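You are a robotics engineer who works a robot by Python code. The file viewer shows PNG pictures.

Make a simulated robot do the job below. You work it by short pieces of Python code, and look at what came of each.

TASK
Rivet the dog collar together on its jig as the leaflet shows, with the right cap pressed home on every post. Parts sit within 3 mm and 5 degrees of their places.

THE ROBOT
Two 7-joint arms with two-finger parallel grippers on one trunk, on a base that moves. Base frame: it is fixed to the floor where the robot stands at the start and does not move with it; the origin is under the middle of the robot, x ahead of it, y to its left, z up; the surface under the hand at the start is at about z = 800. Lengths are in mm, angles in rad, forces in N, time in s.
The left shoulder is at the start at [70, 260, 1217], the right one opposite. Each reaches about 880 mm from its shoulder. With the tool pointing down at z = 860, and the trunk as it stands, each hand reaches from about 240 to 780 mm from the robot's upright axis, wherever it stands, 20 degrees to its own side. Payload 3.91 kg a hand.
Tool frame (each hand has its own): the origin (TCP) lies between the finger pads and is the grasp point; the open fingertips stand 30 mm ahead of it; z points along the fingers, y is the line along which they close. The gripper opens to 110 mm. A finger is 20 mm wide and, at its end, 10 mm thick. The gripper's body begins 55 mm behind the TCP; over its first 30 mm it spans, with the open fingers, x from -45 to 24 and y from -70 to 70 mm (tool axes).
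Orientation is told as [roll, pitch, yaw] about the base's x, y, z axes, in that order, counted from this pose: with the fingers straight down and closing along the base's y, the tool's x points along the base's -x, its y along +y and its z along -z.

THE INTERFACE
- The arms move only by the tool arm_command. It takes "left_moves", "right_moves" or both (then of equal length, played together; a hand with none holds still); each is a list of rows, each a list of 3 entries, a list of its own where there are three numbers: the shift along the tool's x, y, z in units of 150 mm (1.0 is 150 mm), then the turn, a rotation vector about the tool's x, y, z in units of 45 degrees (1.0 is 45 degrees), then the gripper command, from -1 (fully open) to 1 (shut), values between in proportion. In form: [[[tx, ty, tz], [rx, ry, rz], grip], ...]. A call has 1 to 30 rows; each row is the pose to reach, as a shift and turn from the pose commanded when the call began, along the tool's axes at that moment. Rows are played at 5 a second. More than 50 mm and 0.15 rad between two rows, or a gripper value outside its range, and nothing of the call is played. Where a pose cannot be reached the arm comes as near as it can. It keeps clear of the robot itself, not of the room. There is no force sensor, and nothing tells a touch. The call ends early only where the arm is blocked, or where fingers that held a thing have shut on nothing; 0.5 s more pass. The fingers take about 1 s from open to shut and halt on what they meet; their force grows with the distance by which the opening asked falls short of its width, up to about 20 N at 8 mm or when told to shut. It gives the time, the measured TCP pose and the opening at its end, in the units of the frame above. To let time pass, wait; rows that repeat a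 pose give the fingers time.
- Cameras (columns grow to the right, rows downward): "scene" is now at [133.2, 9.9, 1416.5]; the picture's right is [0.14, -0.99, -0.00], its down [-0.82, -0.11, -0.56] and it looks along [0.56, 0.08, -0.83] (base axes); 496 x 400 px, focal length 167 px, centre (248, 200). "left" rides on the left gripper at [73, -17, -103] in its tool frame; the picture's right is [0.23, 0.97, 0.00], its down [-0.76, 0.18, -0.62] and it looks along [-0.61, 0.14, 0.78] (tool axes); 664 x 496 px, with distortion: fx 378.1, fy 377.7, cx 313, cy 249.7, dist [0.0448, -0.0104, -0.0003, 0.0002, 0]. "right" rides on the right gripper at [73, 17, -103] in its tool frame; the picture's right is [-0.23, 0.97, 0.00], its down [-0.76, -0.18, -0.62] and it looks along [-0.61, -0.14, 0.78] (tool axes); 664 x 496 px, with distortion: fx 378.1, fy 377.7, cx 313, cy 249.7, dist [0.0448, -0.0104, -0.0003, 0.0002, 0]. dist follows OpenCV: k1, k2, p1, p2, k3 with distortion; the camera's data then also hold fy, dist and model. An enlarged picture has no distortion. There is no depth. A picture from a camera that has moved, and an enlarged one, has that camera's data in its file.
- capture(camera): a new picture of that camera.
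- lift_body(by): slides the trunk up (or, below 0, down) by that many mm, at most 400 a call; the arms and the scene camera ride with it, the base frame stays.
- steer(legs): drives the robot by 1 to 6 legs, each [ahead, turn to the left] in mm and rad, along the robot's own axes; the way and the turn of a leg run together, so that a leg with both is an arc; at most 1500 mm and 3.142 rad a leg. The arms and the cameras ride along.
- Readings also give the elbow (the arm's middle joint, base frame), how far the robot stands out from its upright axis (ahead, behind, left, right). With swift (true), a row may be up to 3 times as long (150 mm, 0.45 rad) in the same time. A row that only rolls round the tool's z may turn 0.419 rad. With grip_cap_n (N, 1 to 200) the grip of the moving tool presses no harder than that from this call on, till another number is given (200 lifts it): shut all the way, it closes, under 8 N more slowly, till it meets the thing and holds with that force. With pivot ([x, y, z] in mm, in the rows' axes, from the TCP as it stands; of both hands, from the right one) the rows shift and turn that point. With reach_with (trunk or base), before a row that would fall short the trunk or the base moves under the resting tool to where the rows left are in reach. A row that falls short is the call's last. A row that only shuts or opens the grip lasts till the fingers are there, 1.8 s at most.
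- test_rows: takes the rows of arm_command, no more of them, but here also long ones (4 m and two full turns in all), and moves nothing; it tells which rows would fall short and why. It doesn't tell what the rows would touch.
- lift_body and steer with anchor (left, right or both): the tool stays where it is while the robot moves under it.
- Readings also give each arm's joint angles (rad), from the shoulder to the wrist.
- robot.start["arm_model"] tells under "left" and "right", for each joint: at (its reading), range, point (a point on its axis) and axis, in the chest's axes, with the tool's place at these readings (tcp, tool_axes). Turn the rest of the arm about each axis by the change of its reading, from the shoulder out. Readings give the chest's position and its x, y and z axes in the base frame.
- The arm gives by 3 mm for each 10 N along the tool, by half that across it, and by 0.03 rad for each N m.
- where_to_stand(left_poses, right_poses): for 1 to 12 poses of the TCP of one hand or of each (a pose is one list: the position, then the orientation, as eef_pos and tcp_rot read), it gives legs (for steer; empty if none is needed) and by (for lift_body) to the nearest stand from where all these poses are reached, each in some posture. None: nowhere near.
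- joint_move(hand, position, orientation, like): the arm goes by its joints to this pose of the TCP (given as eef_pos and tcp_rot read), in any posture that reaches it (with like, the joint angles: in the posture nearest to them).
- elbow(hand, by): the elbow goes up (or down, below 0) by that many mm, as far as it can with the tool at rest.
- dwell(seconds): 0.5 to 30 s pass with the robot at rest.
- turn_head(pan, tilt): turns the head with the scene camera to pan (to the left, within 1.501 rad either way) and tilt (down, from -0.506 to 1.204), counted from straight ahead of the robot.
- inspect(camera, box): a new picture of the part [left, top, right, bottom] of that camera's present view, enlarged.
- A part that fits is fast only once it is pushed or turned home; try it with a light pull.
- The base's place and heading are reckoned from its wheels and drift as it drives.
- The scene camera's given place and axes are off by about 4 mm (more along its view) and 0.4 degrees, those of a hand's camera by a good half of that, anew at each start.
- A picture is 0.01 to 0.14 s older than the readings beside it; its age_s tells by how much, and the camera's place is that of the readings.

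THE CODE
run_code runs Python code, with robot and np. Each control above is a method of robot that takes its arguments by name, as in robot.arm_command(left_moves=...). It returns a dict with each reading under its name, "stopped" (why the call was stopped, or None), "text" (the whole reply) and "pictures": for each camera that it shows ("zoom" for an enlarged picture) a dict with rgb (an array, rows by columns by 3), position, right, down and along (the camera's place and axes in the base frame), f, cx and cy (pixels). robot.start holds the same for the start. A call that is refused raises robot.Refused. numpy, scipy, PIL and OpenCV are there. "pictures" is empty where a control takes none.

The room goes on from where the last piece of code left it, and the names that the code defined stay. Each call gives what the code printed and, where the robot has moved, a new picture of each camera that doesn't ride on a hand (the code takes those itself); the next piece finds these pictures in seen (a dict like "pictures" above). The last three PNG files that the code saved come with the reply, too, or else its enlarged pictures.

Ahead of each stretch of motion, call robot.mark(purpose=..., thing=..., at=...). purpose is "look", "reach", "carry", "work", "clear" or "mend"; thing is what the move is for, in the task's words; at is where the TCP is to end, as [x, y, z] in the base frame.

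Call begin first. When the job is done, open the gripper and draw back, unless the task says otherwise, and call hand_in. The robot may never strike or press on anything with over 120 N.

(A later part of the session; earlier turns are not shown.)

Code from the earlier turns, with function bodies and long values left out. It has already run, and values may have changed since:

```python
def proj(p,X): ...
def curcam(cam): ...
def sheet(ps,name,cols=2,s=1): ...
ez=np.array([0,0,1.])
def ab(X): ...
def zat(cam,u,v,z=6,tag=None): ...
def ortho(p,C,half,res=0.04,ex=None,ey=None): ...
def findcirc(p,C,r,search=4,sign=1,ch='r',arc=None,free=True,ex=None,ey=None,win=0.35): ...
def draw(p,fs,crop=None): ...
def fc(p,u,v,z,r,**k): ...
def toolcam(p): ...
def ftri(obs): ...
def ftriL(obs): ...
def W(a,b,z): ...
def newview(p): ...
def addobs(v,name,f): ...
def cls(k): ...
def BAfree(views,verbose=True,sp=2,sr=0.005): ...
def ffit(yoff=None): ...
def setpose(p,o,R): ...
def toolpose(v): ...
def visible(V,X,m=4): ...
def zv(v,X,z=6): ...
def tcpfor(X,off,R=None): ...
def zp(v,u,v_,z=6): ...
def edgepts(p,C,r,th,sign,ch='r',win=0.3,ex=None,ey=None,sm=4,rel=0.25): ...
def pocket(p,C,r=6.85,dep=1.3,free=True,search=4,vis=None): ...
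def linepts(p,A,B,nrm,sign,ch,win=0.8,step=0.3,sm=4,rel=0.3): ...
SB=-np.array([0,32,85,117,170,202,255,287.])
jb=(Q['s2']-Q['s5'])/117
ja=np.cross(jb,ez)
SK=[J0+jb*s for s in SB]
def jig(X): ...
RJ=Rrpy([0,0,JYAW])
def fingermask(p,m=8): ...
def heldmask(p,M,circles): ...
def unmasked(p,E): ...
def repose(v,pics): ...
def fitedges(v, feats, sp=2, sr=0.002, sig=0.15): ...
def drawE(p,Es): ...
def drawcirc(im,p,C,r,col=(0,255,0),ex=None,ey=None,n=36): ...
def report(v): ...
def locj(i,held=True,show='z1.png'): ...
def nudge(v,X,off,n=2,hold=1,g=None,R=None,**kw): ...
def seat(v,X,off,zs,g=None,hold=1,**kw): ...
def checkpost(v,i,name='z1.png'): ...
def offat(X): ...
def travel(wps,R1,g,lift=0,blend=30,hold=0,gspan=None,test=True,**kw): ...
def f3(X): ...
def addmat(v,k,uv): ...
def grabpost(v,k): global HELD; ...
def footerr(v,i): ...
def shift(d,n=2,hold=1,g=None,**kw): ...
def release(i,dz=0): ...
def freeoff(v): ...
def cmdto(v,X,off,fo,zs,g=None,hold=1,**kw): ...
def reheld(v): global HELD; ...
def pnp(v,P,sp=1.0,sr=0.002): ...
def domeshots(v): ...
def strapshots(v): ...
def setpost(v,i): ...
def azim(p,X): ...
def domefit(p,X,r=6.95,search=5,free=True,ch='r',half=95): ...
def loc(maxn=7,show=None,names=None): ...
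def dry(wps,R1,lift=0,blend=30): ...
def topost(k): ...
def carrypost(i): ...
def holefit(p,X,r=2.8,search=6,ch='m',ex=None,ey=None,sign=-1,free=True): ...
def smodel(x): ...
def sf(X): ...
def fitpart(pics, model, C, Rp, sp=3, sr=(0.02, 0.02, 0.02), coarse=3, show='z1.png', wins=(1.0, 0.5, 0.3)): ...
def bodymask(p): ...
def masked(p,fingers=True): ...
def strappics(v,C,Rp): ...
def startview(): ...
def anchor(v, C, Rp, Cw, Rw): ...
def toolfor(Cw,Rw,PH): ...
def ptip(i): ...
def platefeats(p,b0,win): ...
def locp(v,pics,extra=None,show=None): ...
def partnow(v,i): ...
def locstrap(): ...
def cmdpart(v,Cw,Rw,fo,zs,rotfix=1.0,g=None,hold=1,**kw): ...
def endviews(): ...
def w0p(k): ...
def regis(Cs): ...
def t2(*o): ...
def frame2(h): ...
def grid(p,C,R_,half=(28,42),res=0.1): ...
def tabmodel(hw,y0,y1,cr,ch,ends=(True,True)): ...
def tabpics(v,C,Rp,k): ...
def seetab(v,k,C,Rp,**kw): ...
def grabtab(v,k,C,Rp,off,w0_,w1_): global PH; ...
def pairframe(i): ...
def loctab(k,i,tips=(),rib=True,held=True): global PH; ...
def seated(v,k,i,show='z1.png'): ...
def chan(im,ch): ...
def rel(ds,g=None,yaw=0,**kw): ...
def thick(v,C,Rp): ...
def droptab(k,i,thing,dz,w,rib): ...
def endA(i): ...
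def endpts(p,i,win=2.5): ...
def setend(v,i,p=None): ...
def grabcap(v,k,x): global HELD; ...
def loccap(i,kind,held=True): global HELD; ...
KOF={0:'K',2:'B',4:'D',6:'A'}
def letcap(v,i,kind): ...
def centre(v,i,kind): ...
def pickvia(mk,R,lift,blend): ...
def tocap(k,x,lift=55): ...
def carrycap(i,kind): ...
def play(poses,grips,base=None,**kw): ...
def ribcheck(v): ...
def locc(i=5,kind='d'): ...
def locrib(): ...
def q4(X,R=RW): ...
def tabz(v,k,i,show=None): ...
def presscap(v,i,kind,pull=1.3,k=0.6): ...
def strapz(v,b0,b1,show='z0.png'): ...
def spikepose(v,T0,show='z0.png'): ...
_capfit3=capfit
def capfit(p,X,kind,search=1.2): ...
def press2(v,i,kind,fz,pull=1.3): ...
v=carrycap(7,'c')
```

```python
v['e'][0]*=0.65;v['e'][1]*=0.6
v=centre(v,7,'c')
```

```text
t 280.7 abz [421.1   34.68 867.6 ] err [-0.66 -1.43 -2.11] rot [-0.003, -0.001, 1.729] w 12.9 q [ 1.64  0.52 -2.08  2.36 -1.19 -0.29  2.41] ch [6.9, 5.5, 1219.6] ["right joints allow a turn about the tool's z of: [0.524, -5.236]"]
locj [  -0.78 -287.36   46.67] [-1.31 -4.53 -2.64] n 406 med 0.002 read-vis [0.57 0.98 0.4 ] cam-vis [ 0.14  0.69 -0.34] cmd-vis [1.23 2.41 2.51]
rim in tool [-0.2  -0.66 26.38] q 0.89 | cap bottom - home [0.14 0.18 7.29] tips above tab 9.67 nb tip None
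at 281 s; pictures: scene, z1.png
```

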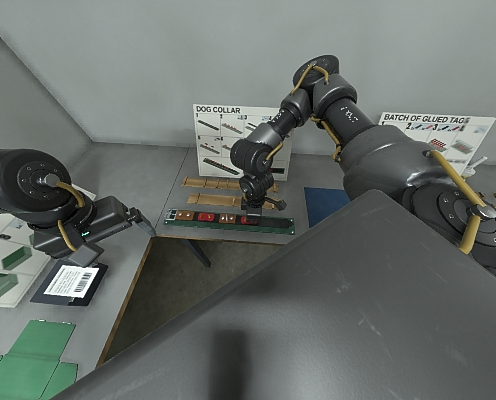

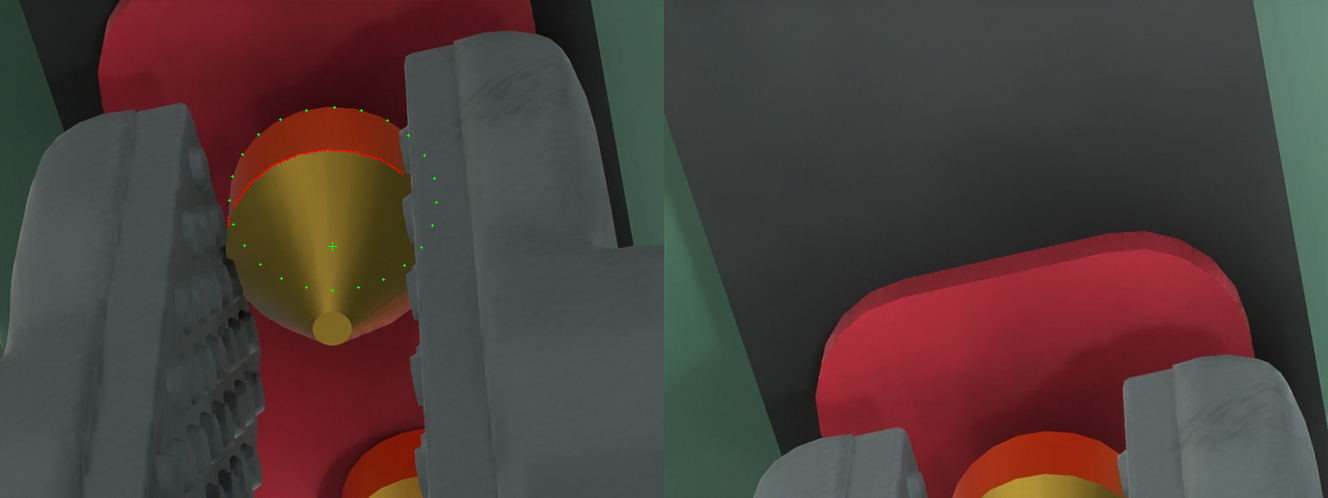

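```python
v=presscap(v,7,'c',k=1.0)
```

```text
t 281.9 abz [421.16  34.97 860.9 ] err [-0.46 -0.95 -0.21] rot [-0.008, 0.0, 1.729] w 12.9 q [ 1.62  0.51 -2.08  2.34 -1.19 -0.31  2.41] ch [7.0, 5.1, 1219.6] ["right joints allow a turn about the tool's z of: [0.524, -5.236]"]
locj [  -1.71 -286.76   39.74] [-3.53 -2.18 -2.31] n 394 med 0.001 read-vis [1.54 0.66 0.62] cam-vis [0.58 1.23 0.39] cmd-vis [2.   1.61 0.84]
rim in tool [-0.2  -0.76 26.24] q 0.86 | cap bottom - home [-0.63  0.71  0.51] tips above tab 2.74 nb tip None
t 282.8 abz [420.76  35.05 859.3 ] err [-1.25 -0.41  4.73] rot [-0.008, -0.002, 1.729] w 13.0 q [ 1.61  0.51 -2.08  2.34 -1.18 -0.32  2.4 ] ch [5.2, 5.8, 1219.4] ["right joints allow a turn about the tool's z of: [0.524, -5.236]"]
locj [  -1.72 -286.58   37.67] [-3.73 -4.89 -2.17] n 393 med 0.001 read-vis [1.15 0.55 1.1 ] cam-vis [ 0.67  0.23 -0.17] cmd-vis [ 2.41  0.95 -3.63]
rim in tool [-0.2  -0.8  25.12] q 0.81 | cap bottom - home [-0.59  0.98 -0.45] tips above tab 0.67 nb tip None
part fit n 60 med 0.002 [('l', 0.0), ('l', 0.0), ('l', 0.0)]
tab A [-0.   -1.05  7.06] [ 1.41  0.02 -4.09] z at posts 7.09 7.04
part fit n 94 med 0.001 [('l', 0.0), ('l', -0.0)]
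strap [  -0.68 -311.      4.07]
t 283.8 abz [421.14  32.64 859.2 ] err [-0.88 -2.81 -3.35] rot [-0.004, -0.003, 1.729] w 13.0 q [ 1.62  0.51 -2.08  2.35 -1.19 -0.31  2.4 ] ch [7.6, 6.4, 1219.1] ["right joints allow a turn about the tool's z of: [0.524, -5.236]"]
locj [  -1.43 -287.61   39.03] [-0.17 -3.28 -2.41] n 393 med 0.001 read-vis [ 1.27 -0.82 -0.36] cam-vis [1.53 0.77 0.62] cmd-vis [2.14 2.   3.  ]
rim in tool [-0.2  -0.79 25.11] q 0.79 | cap bottom - home [-0.42 -0.11  0.91] tips above tab 2.03 nb tip None
part fit n 62 med 0.000 [('l', -0.0), ('l', 0.0), ('l', 0.0)]
tab A [-0.   -1.04  7.06] [ 1.4   0.02 -4.05] z at posts 7.08 7.04
part fit n 96 med 0.000 [('l', -0.0), ('l', -0.0)]
strap [  -0.69 -311.      5.18]
at 284 s; pictures: scene, z1.png, z2.png
```

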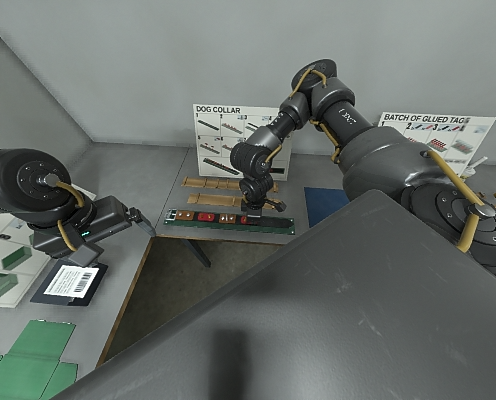

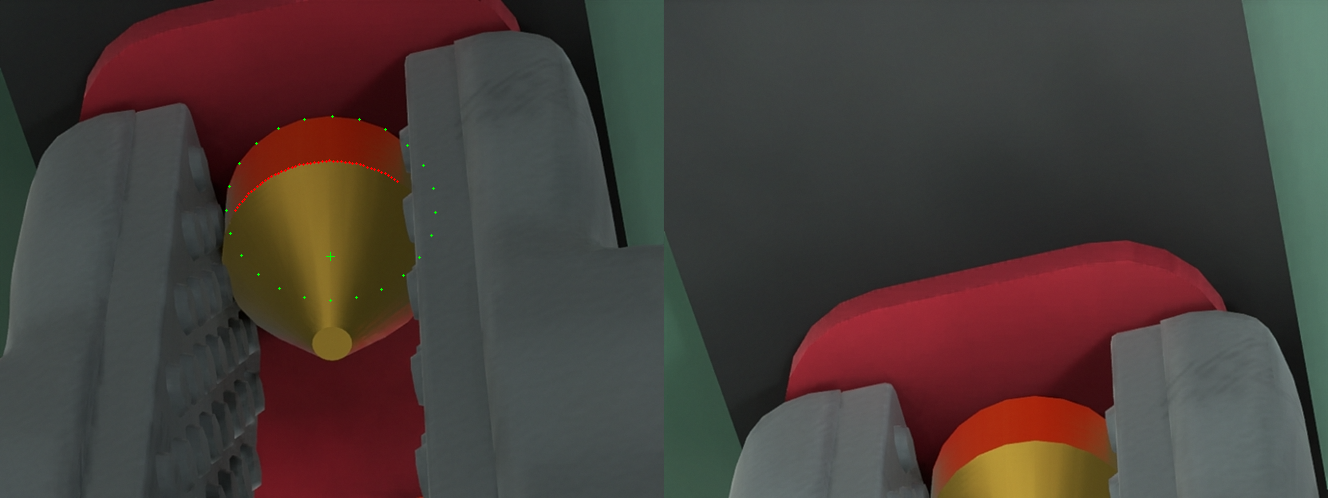

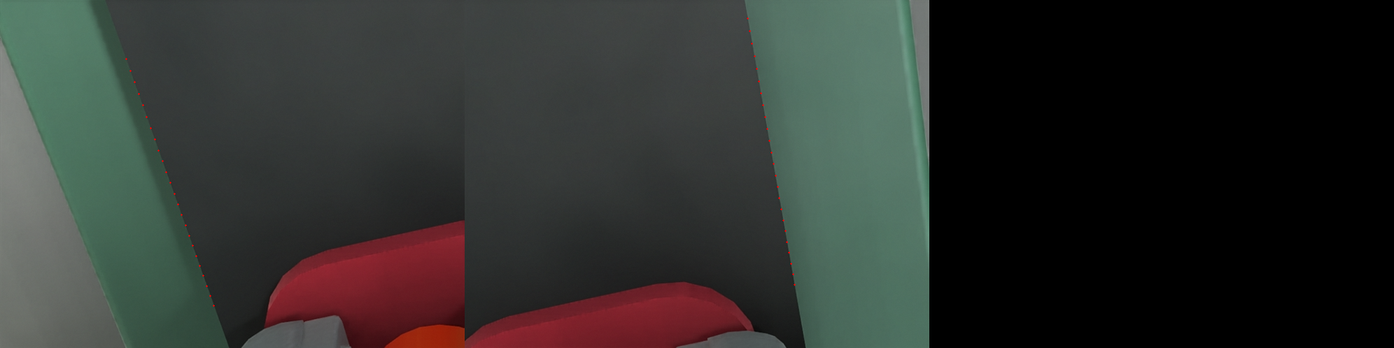

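```python
v['e'][2]=1.1
v=letcap(v,7,'c');strapz(v,SB[7]-12,SB[7]-36,None)
for tg in [W(480,15,950),W(500,15,960),W(470,34,940)]:
    print(ab(tg),q4(tg,RJ),dry([tg],RJ,38,20))
```

```text
t 285.1 abz [420.86  35.03 858.5 ] err [-1.15 -0.43 -2.35] rot [-0.004, -0.003, 1.728] w 27.0 q [ 1.61  0.52 -2.08  2.34 -1.18 -0.31  2.39] ch [7.4, 6.3, 1219.2] ["right joints allow a turn about the tool's z of: [0.524, -5.236]"]
locj [  -0.77 -287.     37.9 ] [ 0.69 -4.26 -2.74] n 339 med 0.001 read-vis [0.32 0.97 0.07] cam-vis [ 0.82  0.6  -0.18] cmd-vis [1.47 1.4  2.42]
cap - home (if centred along the strap) [ 0.08 -0.    0.46] q 1.00
part fit n 146 med 0.000 [('l', -0.0), ('l', -0.0), ('l', -0.0), ('l', -0.0), ('l', 0.0), ('l', -0.0)]
tab A [ 0.19 -1.08  7.1 ] [-1.    0.05 -1.6 ] z at posts 7.09 7.12
part fit n 94 med 0.000 [('l', -0.0), ('l', 0.0)]
strap [  -0.22 -311.      3.95]
[480.  15. 950.] (array([ 1.92,  0.68, -2.11,  2.32, -1.16, -0.  ,  2.2 ]), np.float64(0.0)) (8, 'every row is in reach')
[500.  15. 960.] (array([ 1.95,  0.71, -2.12,  2.26, -1.17,  0.05,  2.12]), np.float64(0.0)) (8, 'every row is in reach')
[470.  34. 940.] (array([ 1.89,  0.61, -2.1 ,  2.29, -1.15, -0.02,  2.24]), np.float64(0.0)) (7, 'every row is in reach')
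at 285 s; pictures: scene, z1.png
```

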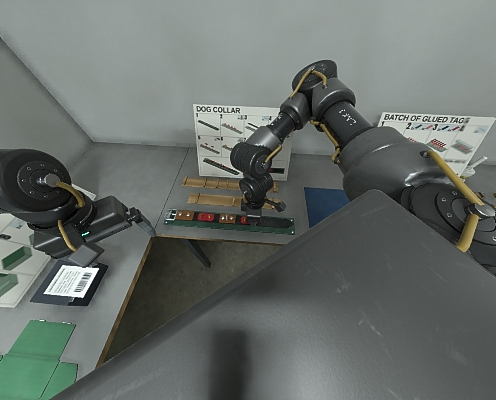

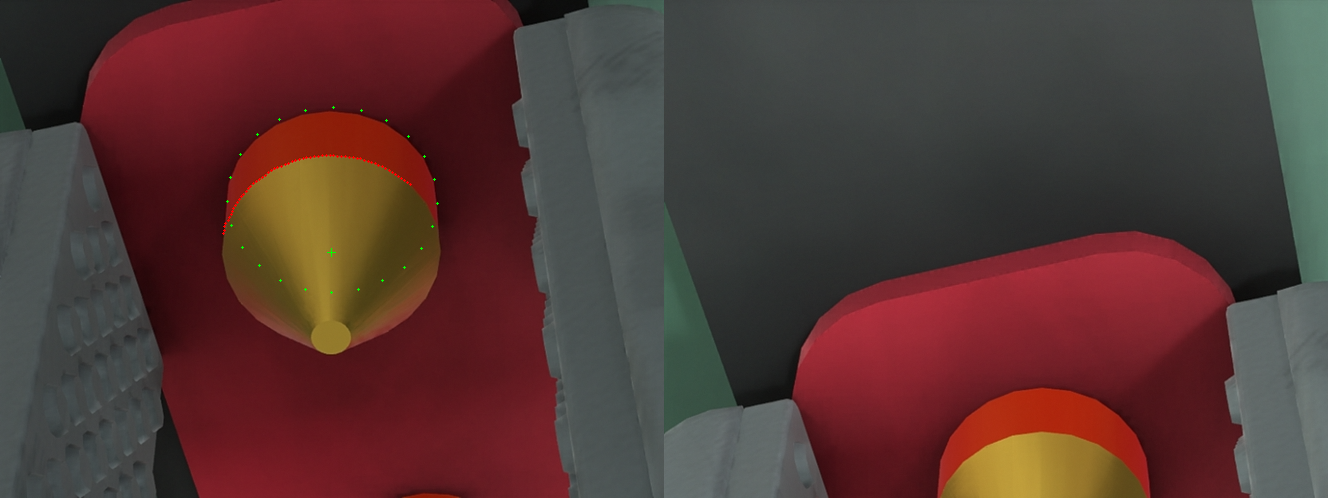

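```python
tg=W(490,15,960)
robot.mark(purpose='clear',thing='dog collar',at=f3(tg))
travel([tg],RJ,-1,lift=42,blend=20,gspan=(0.0,0.8))
SC=curcam('scene');LC=curcam('left');RC=curcam('right')
sheet([zat('scene',*proj(SC,SK[1]+ez*8)),zat('scene',*proj(SC,SK[7]+ez*8)),zat('scene',258,152),zat('scene',320,205)],'z0.png',s=1.4)
sheet([zat('right',*proj(RC,(SK[i]+SK[i+1])/2+ez*12)) for i in (0,2,4,6)],'z1.png')
sheet([robot.capture(camera='right')['pictures']['right'],zat('left',*proj(LC,SK[0]+jb*25+ez*8)),zat('left',*proj(LC,(SK[2]+SK[3])/2+ez*8)),robot.capture(camera='left')['pictures']['left']],'z2.png')
```

```text
t 287.1 abz [491.42  15.55 962.5 ] err [-0.4  -1.57 -0.47] rot [-0.004, 0.0, 1.728] w 110.0 q [ 1.9   0.72 -2.01  2.33 -1.25  0.02  2.19] ch [7.6, 7.1, 1219.8] ["right joints allow a turn about the tool's z of: [0.698, -5.061]"]
at 287 s; pictures: scene, z0.png, z1.png, z2.png
```

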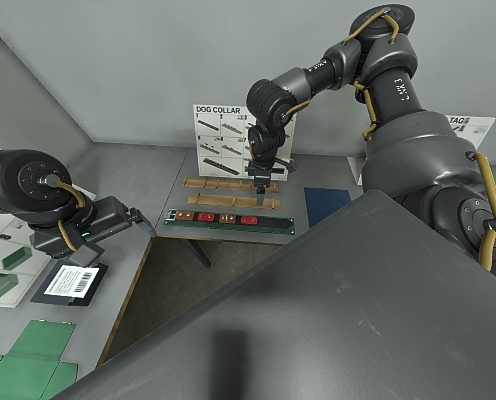

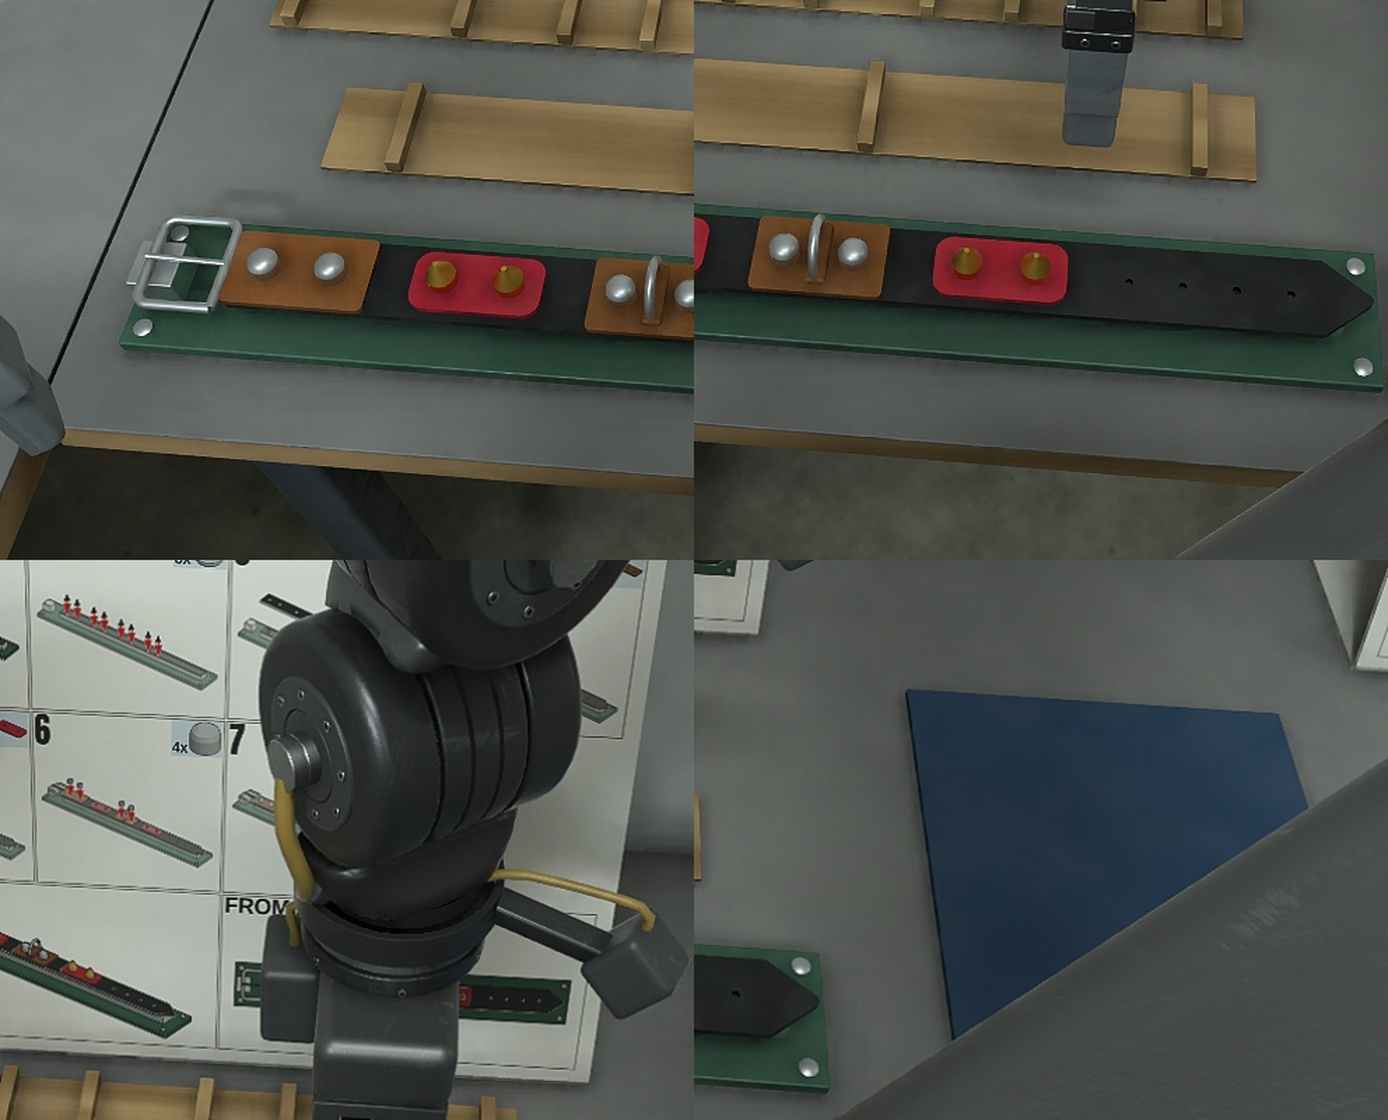

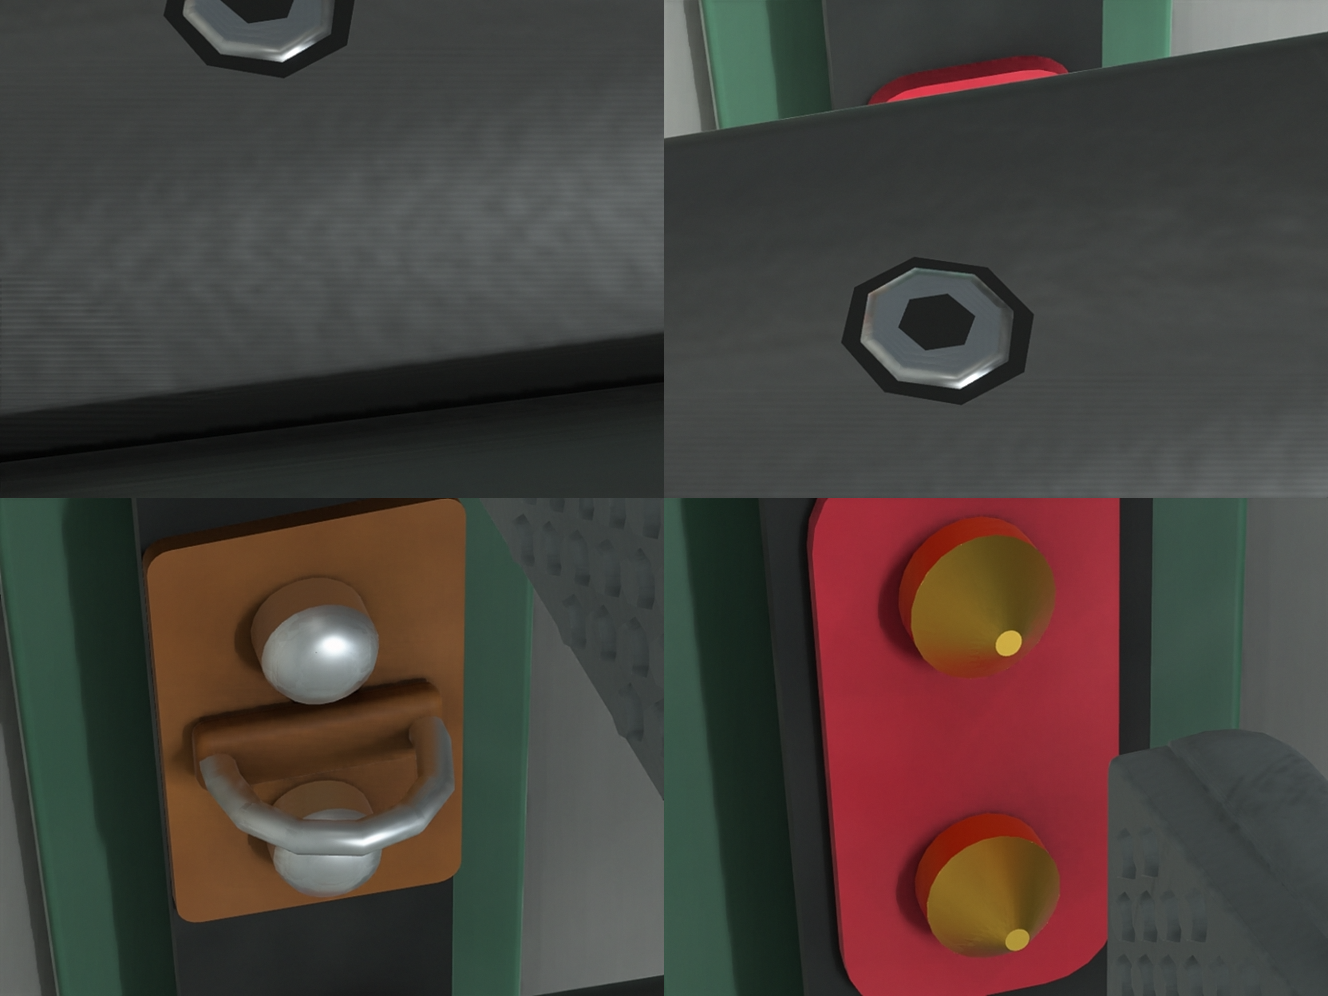

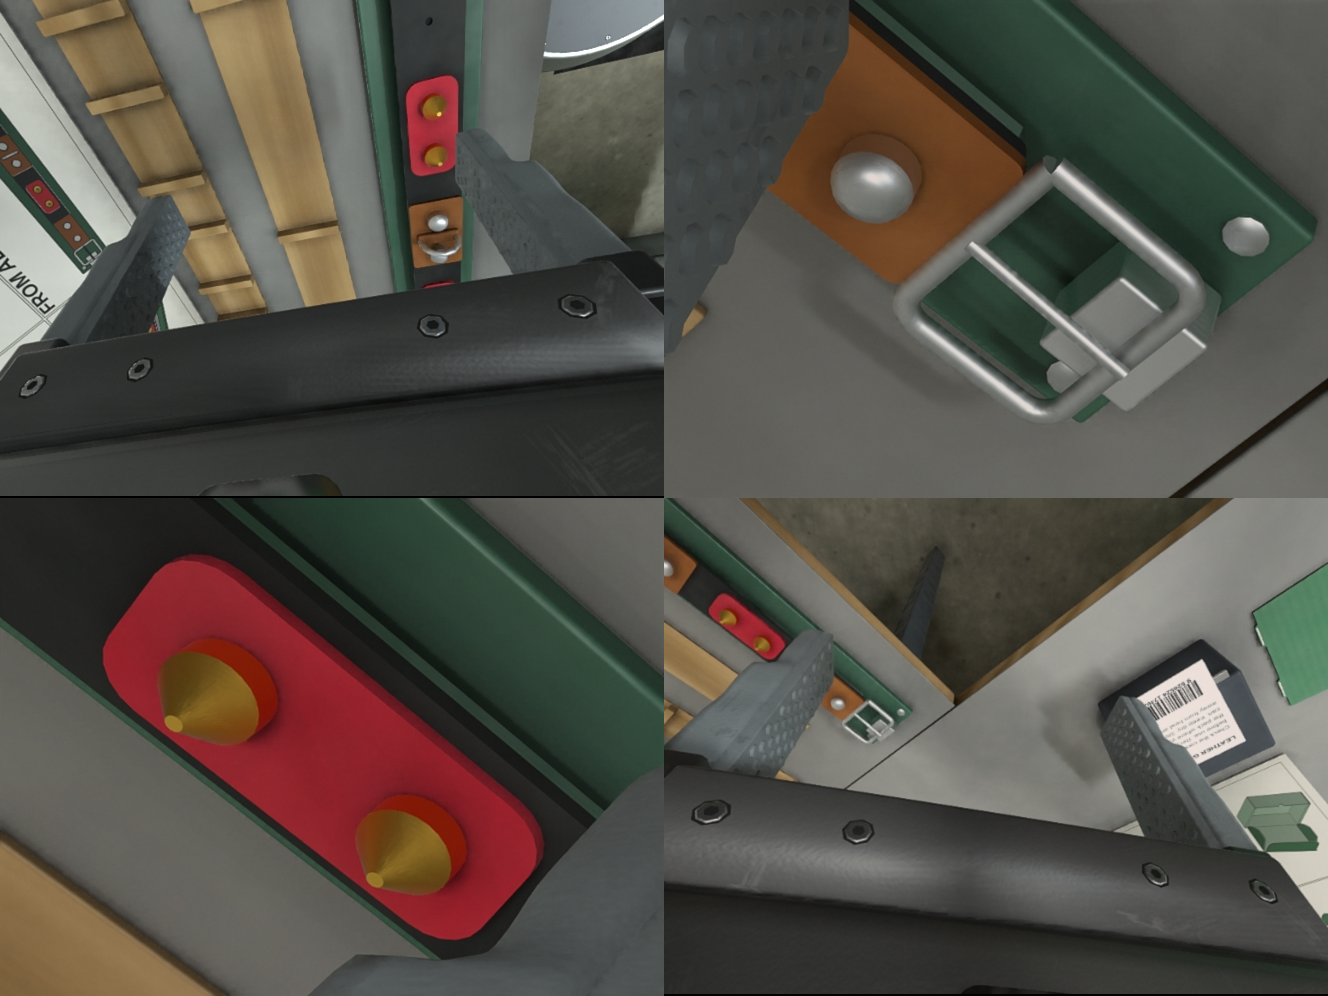

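Request:
hand_in()

```text
Handed in.
```

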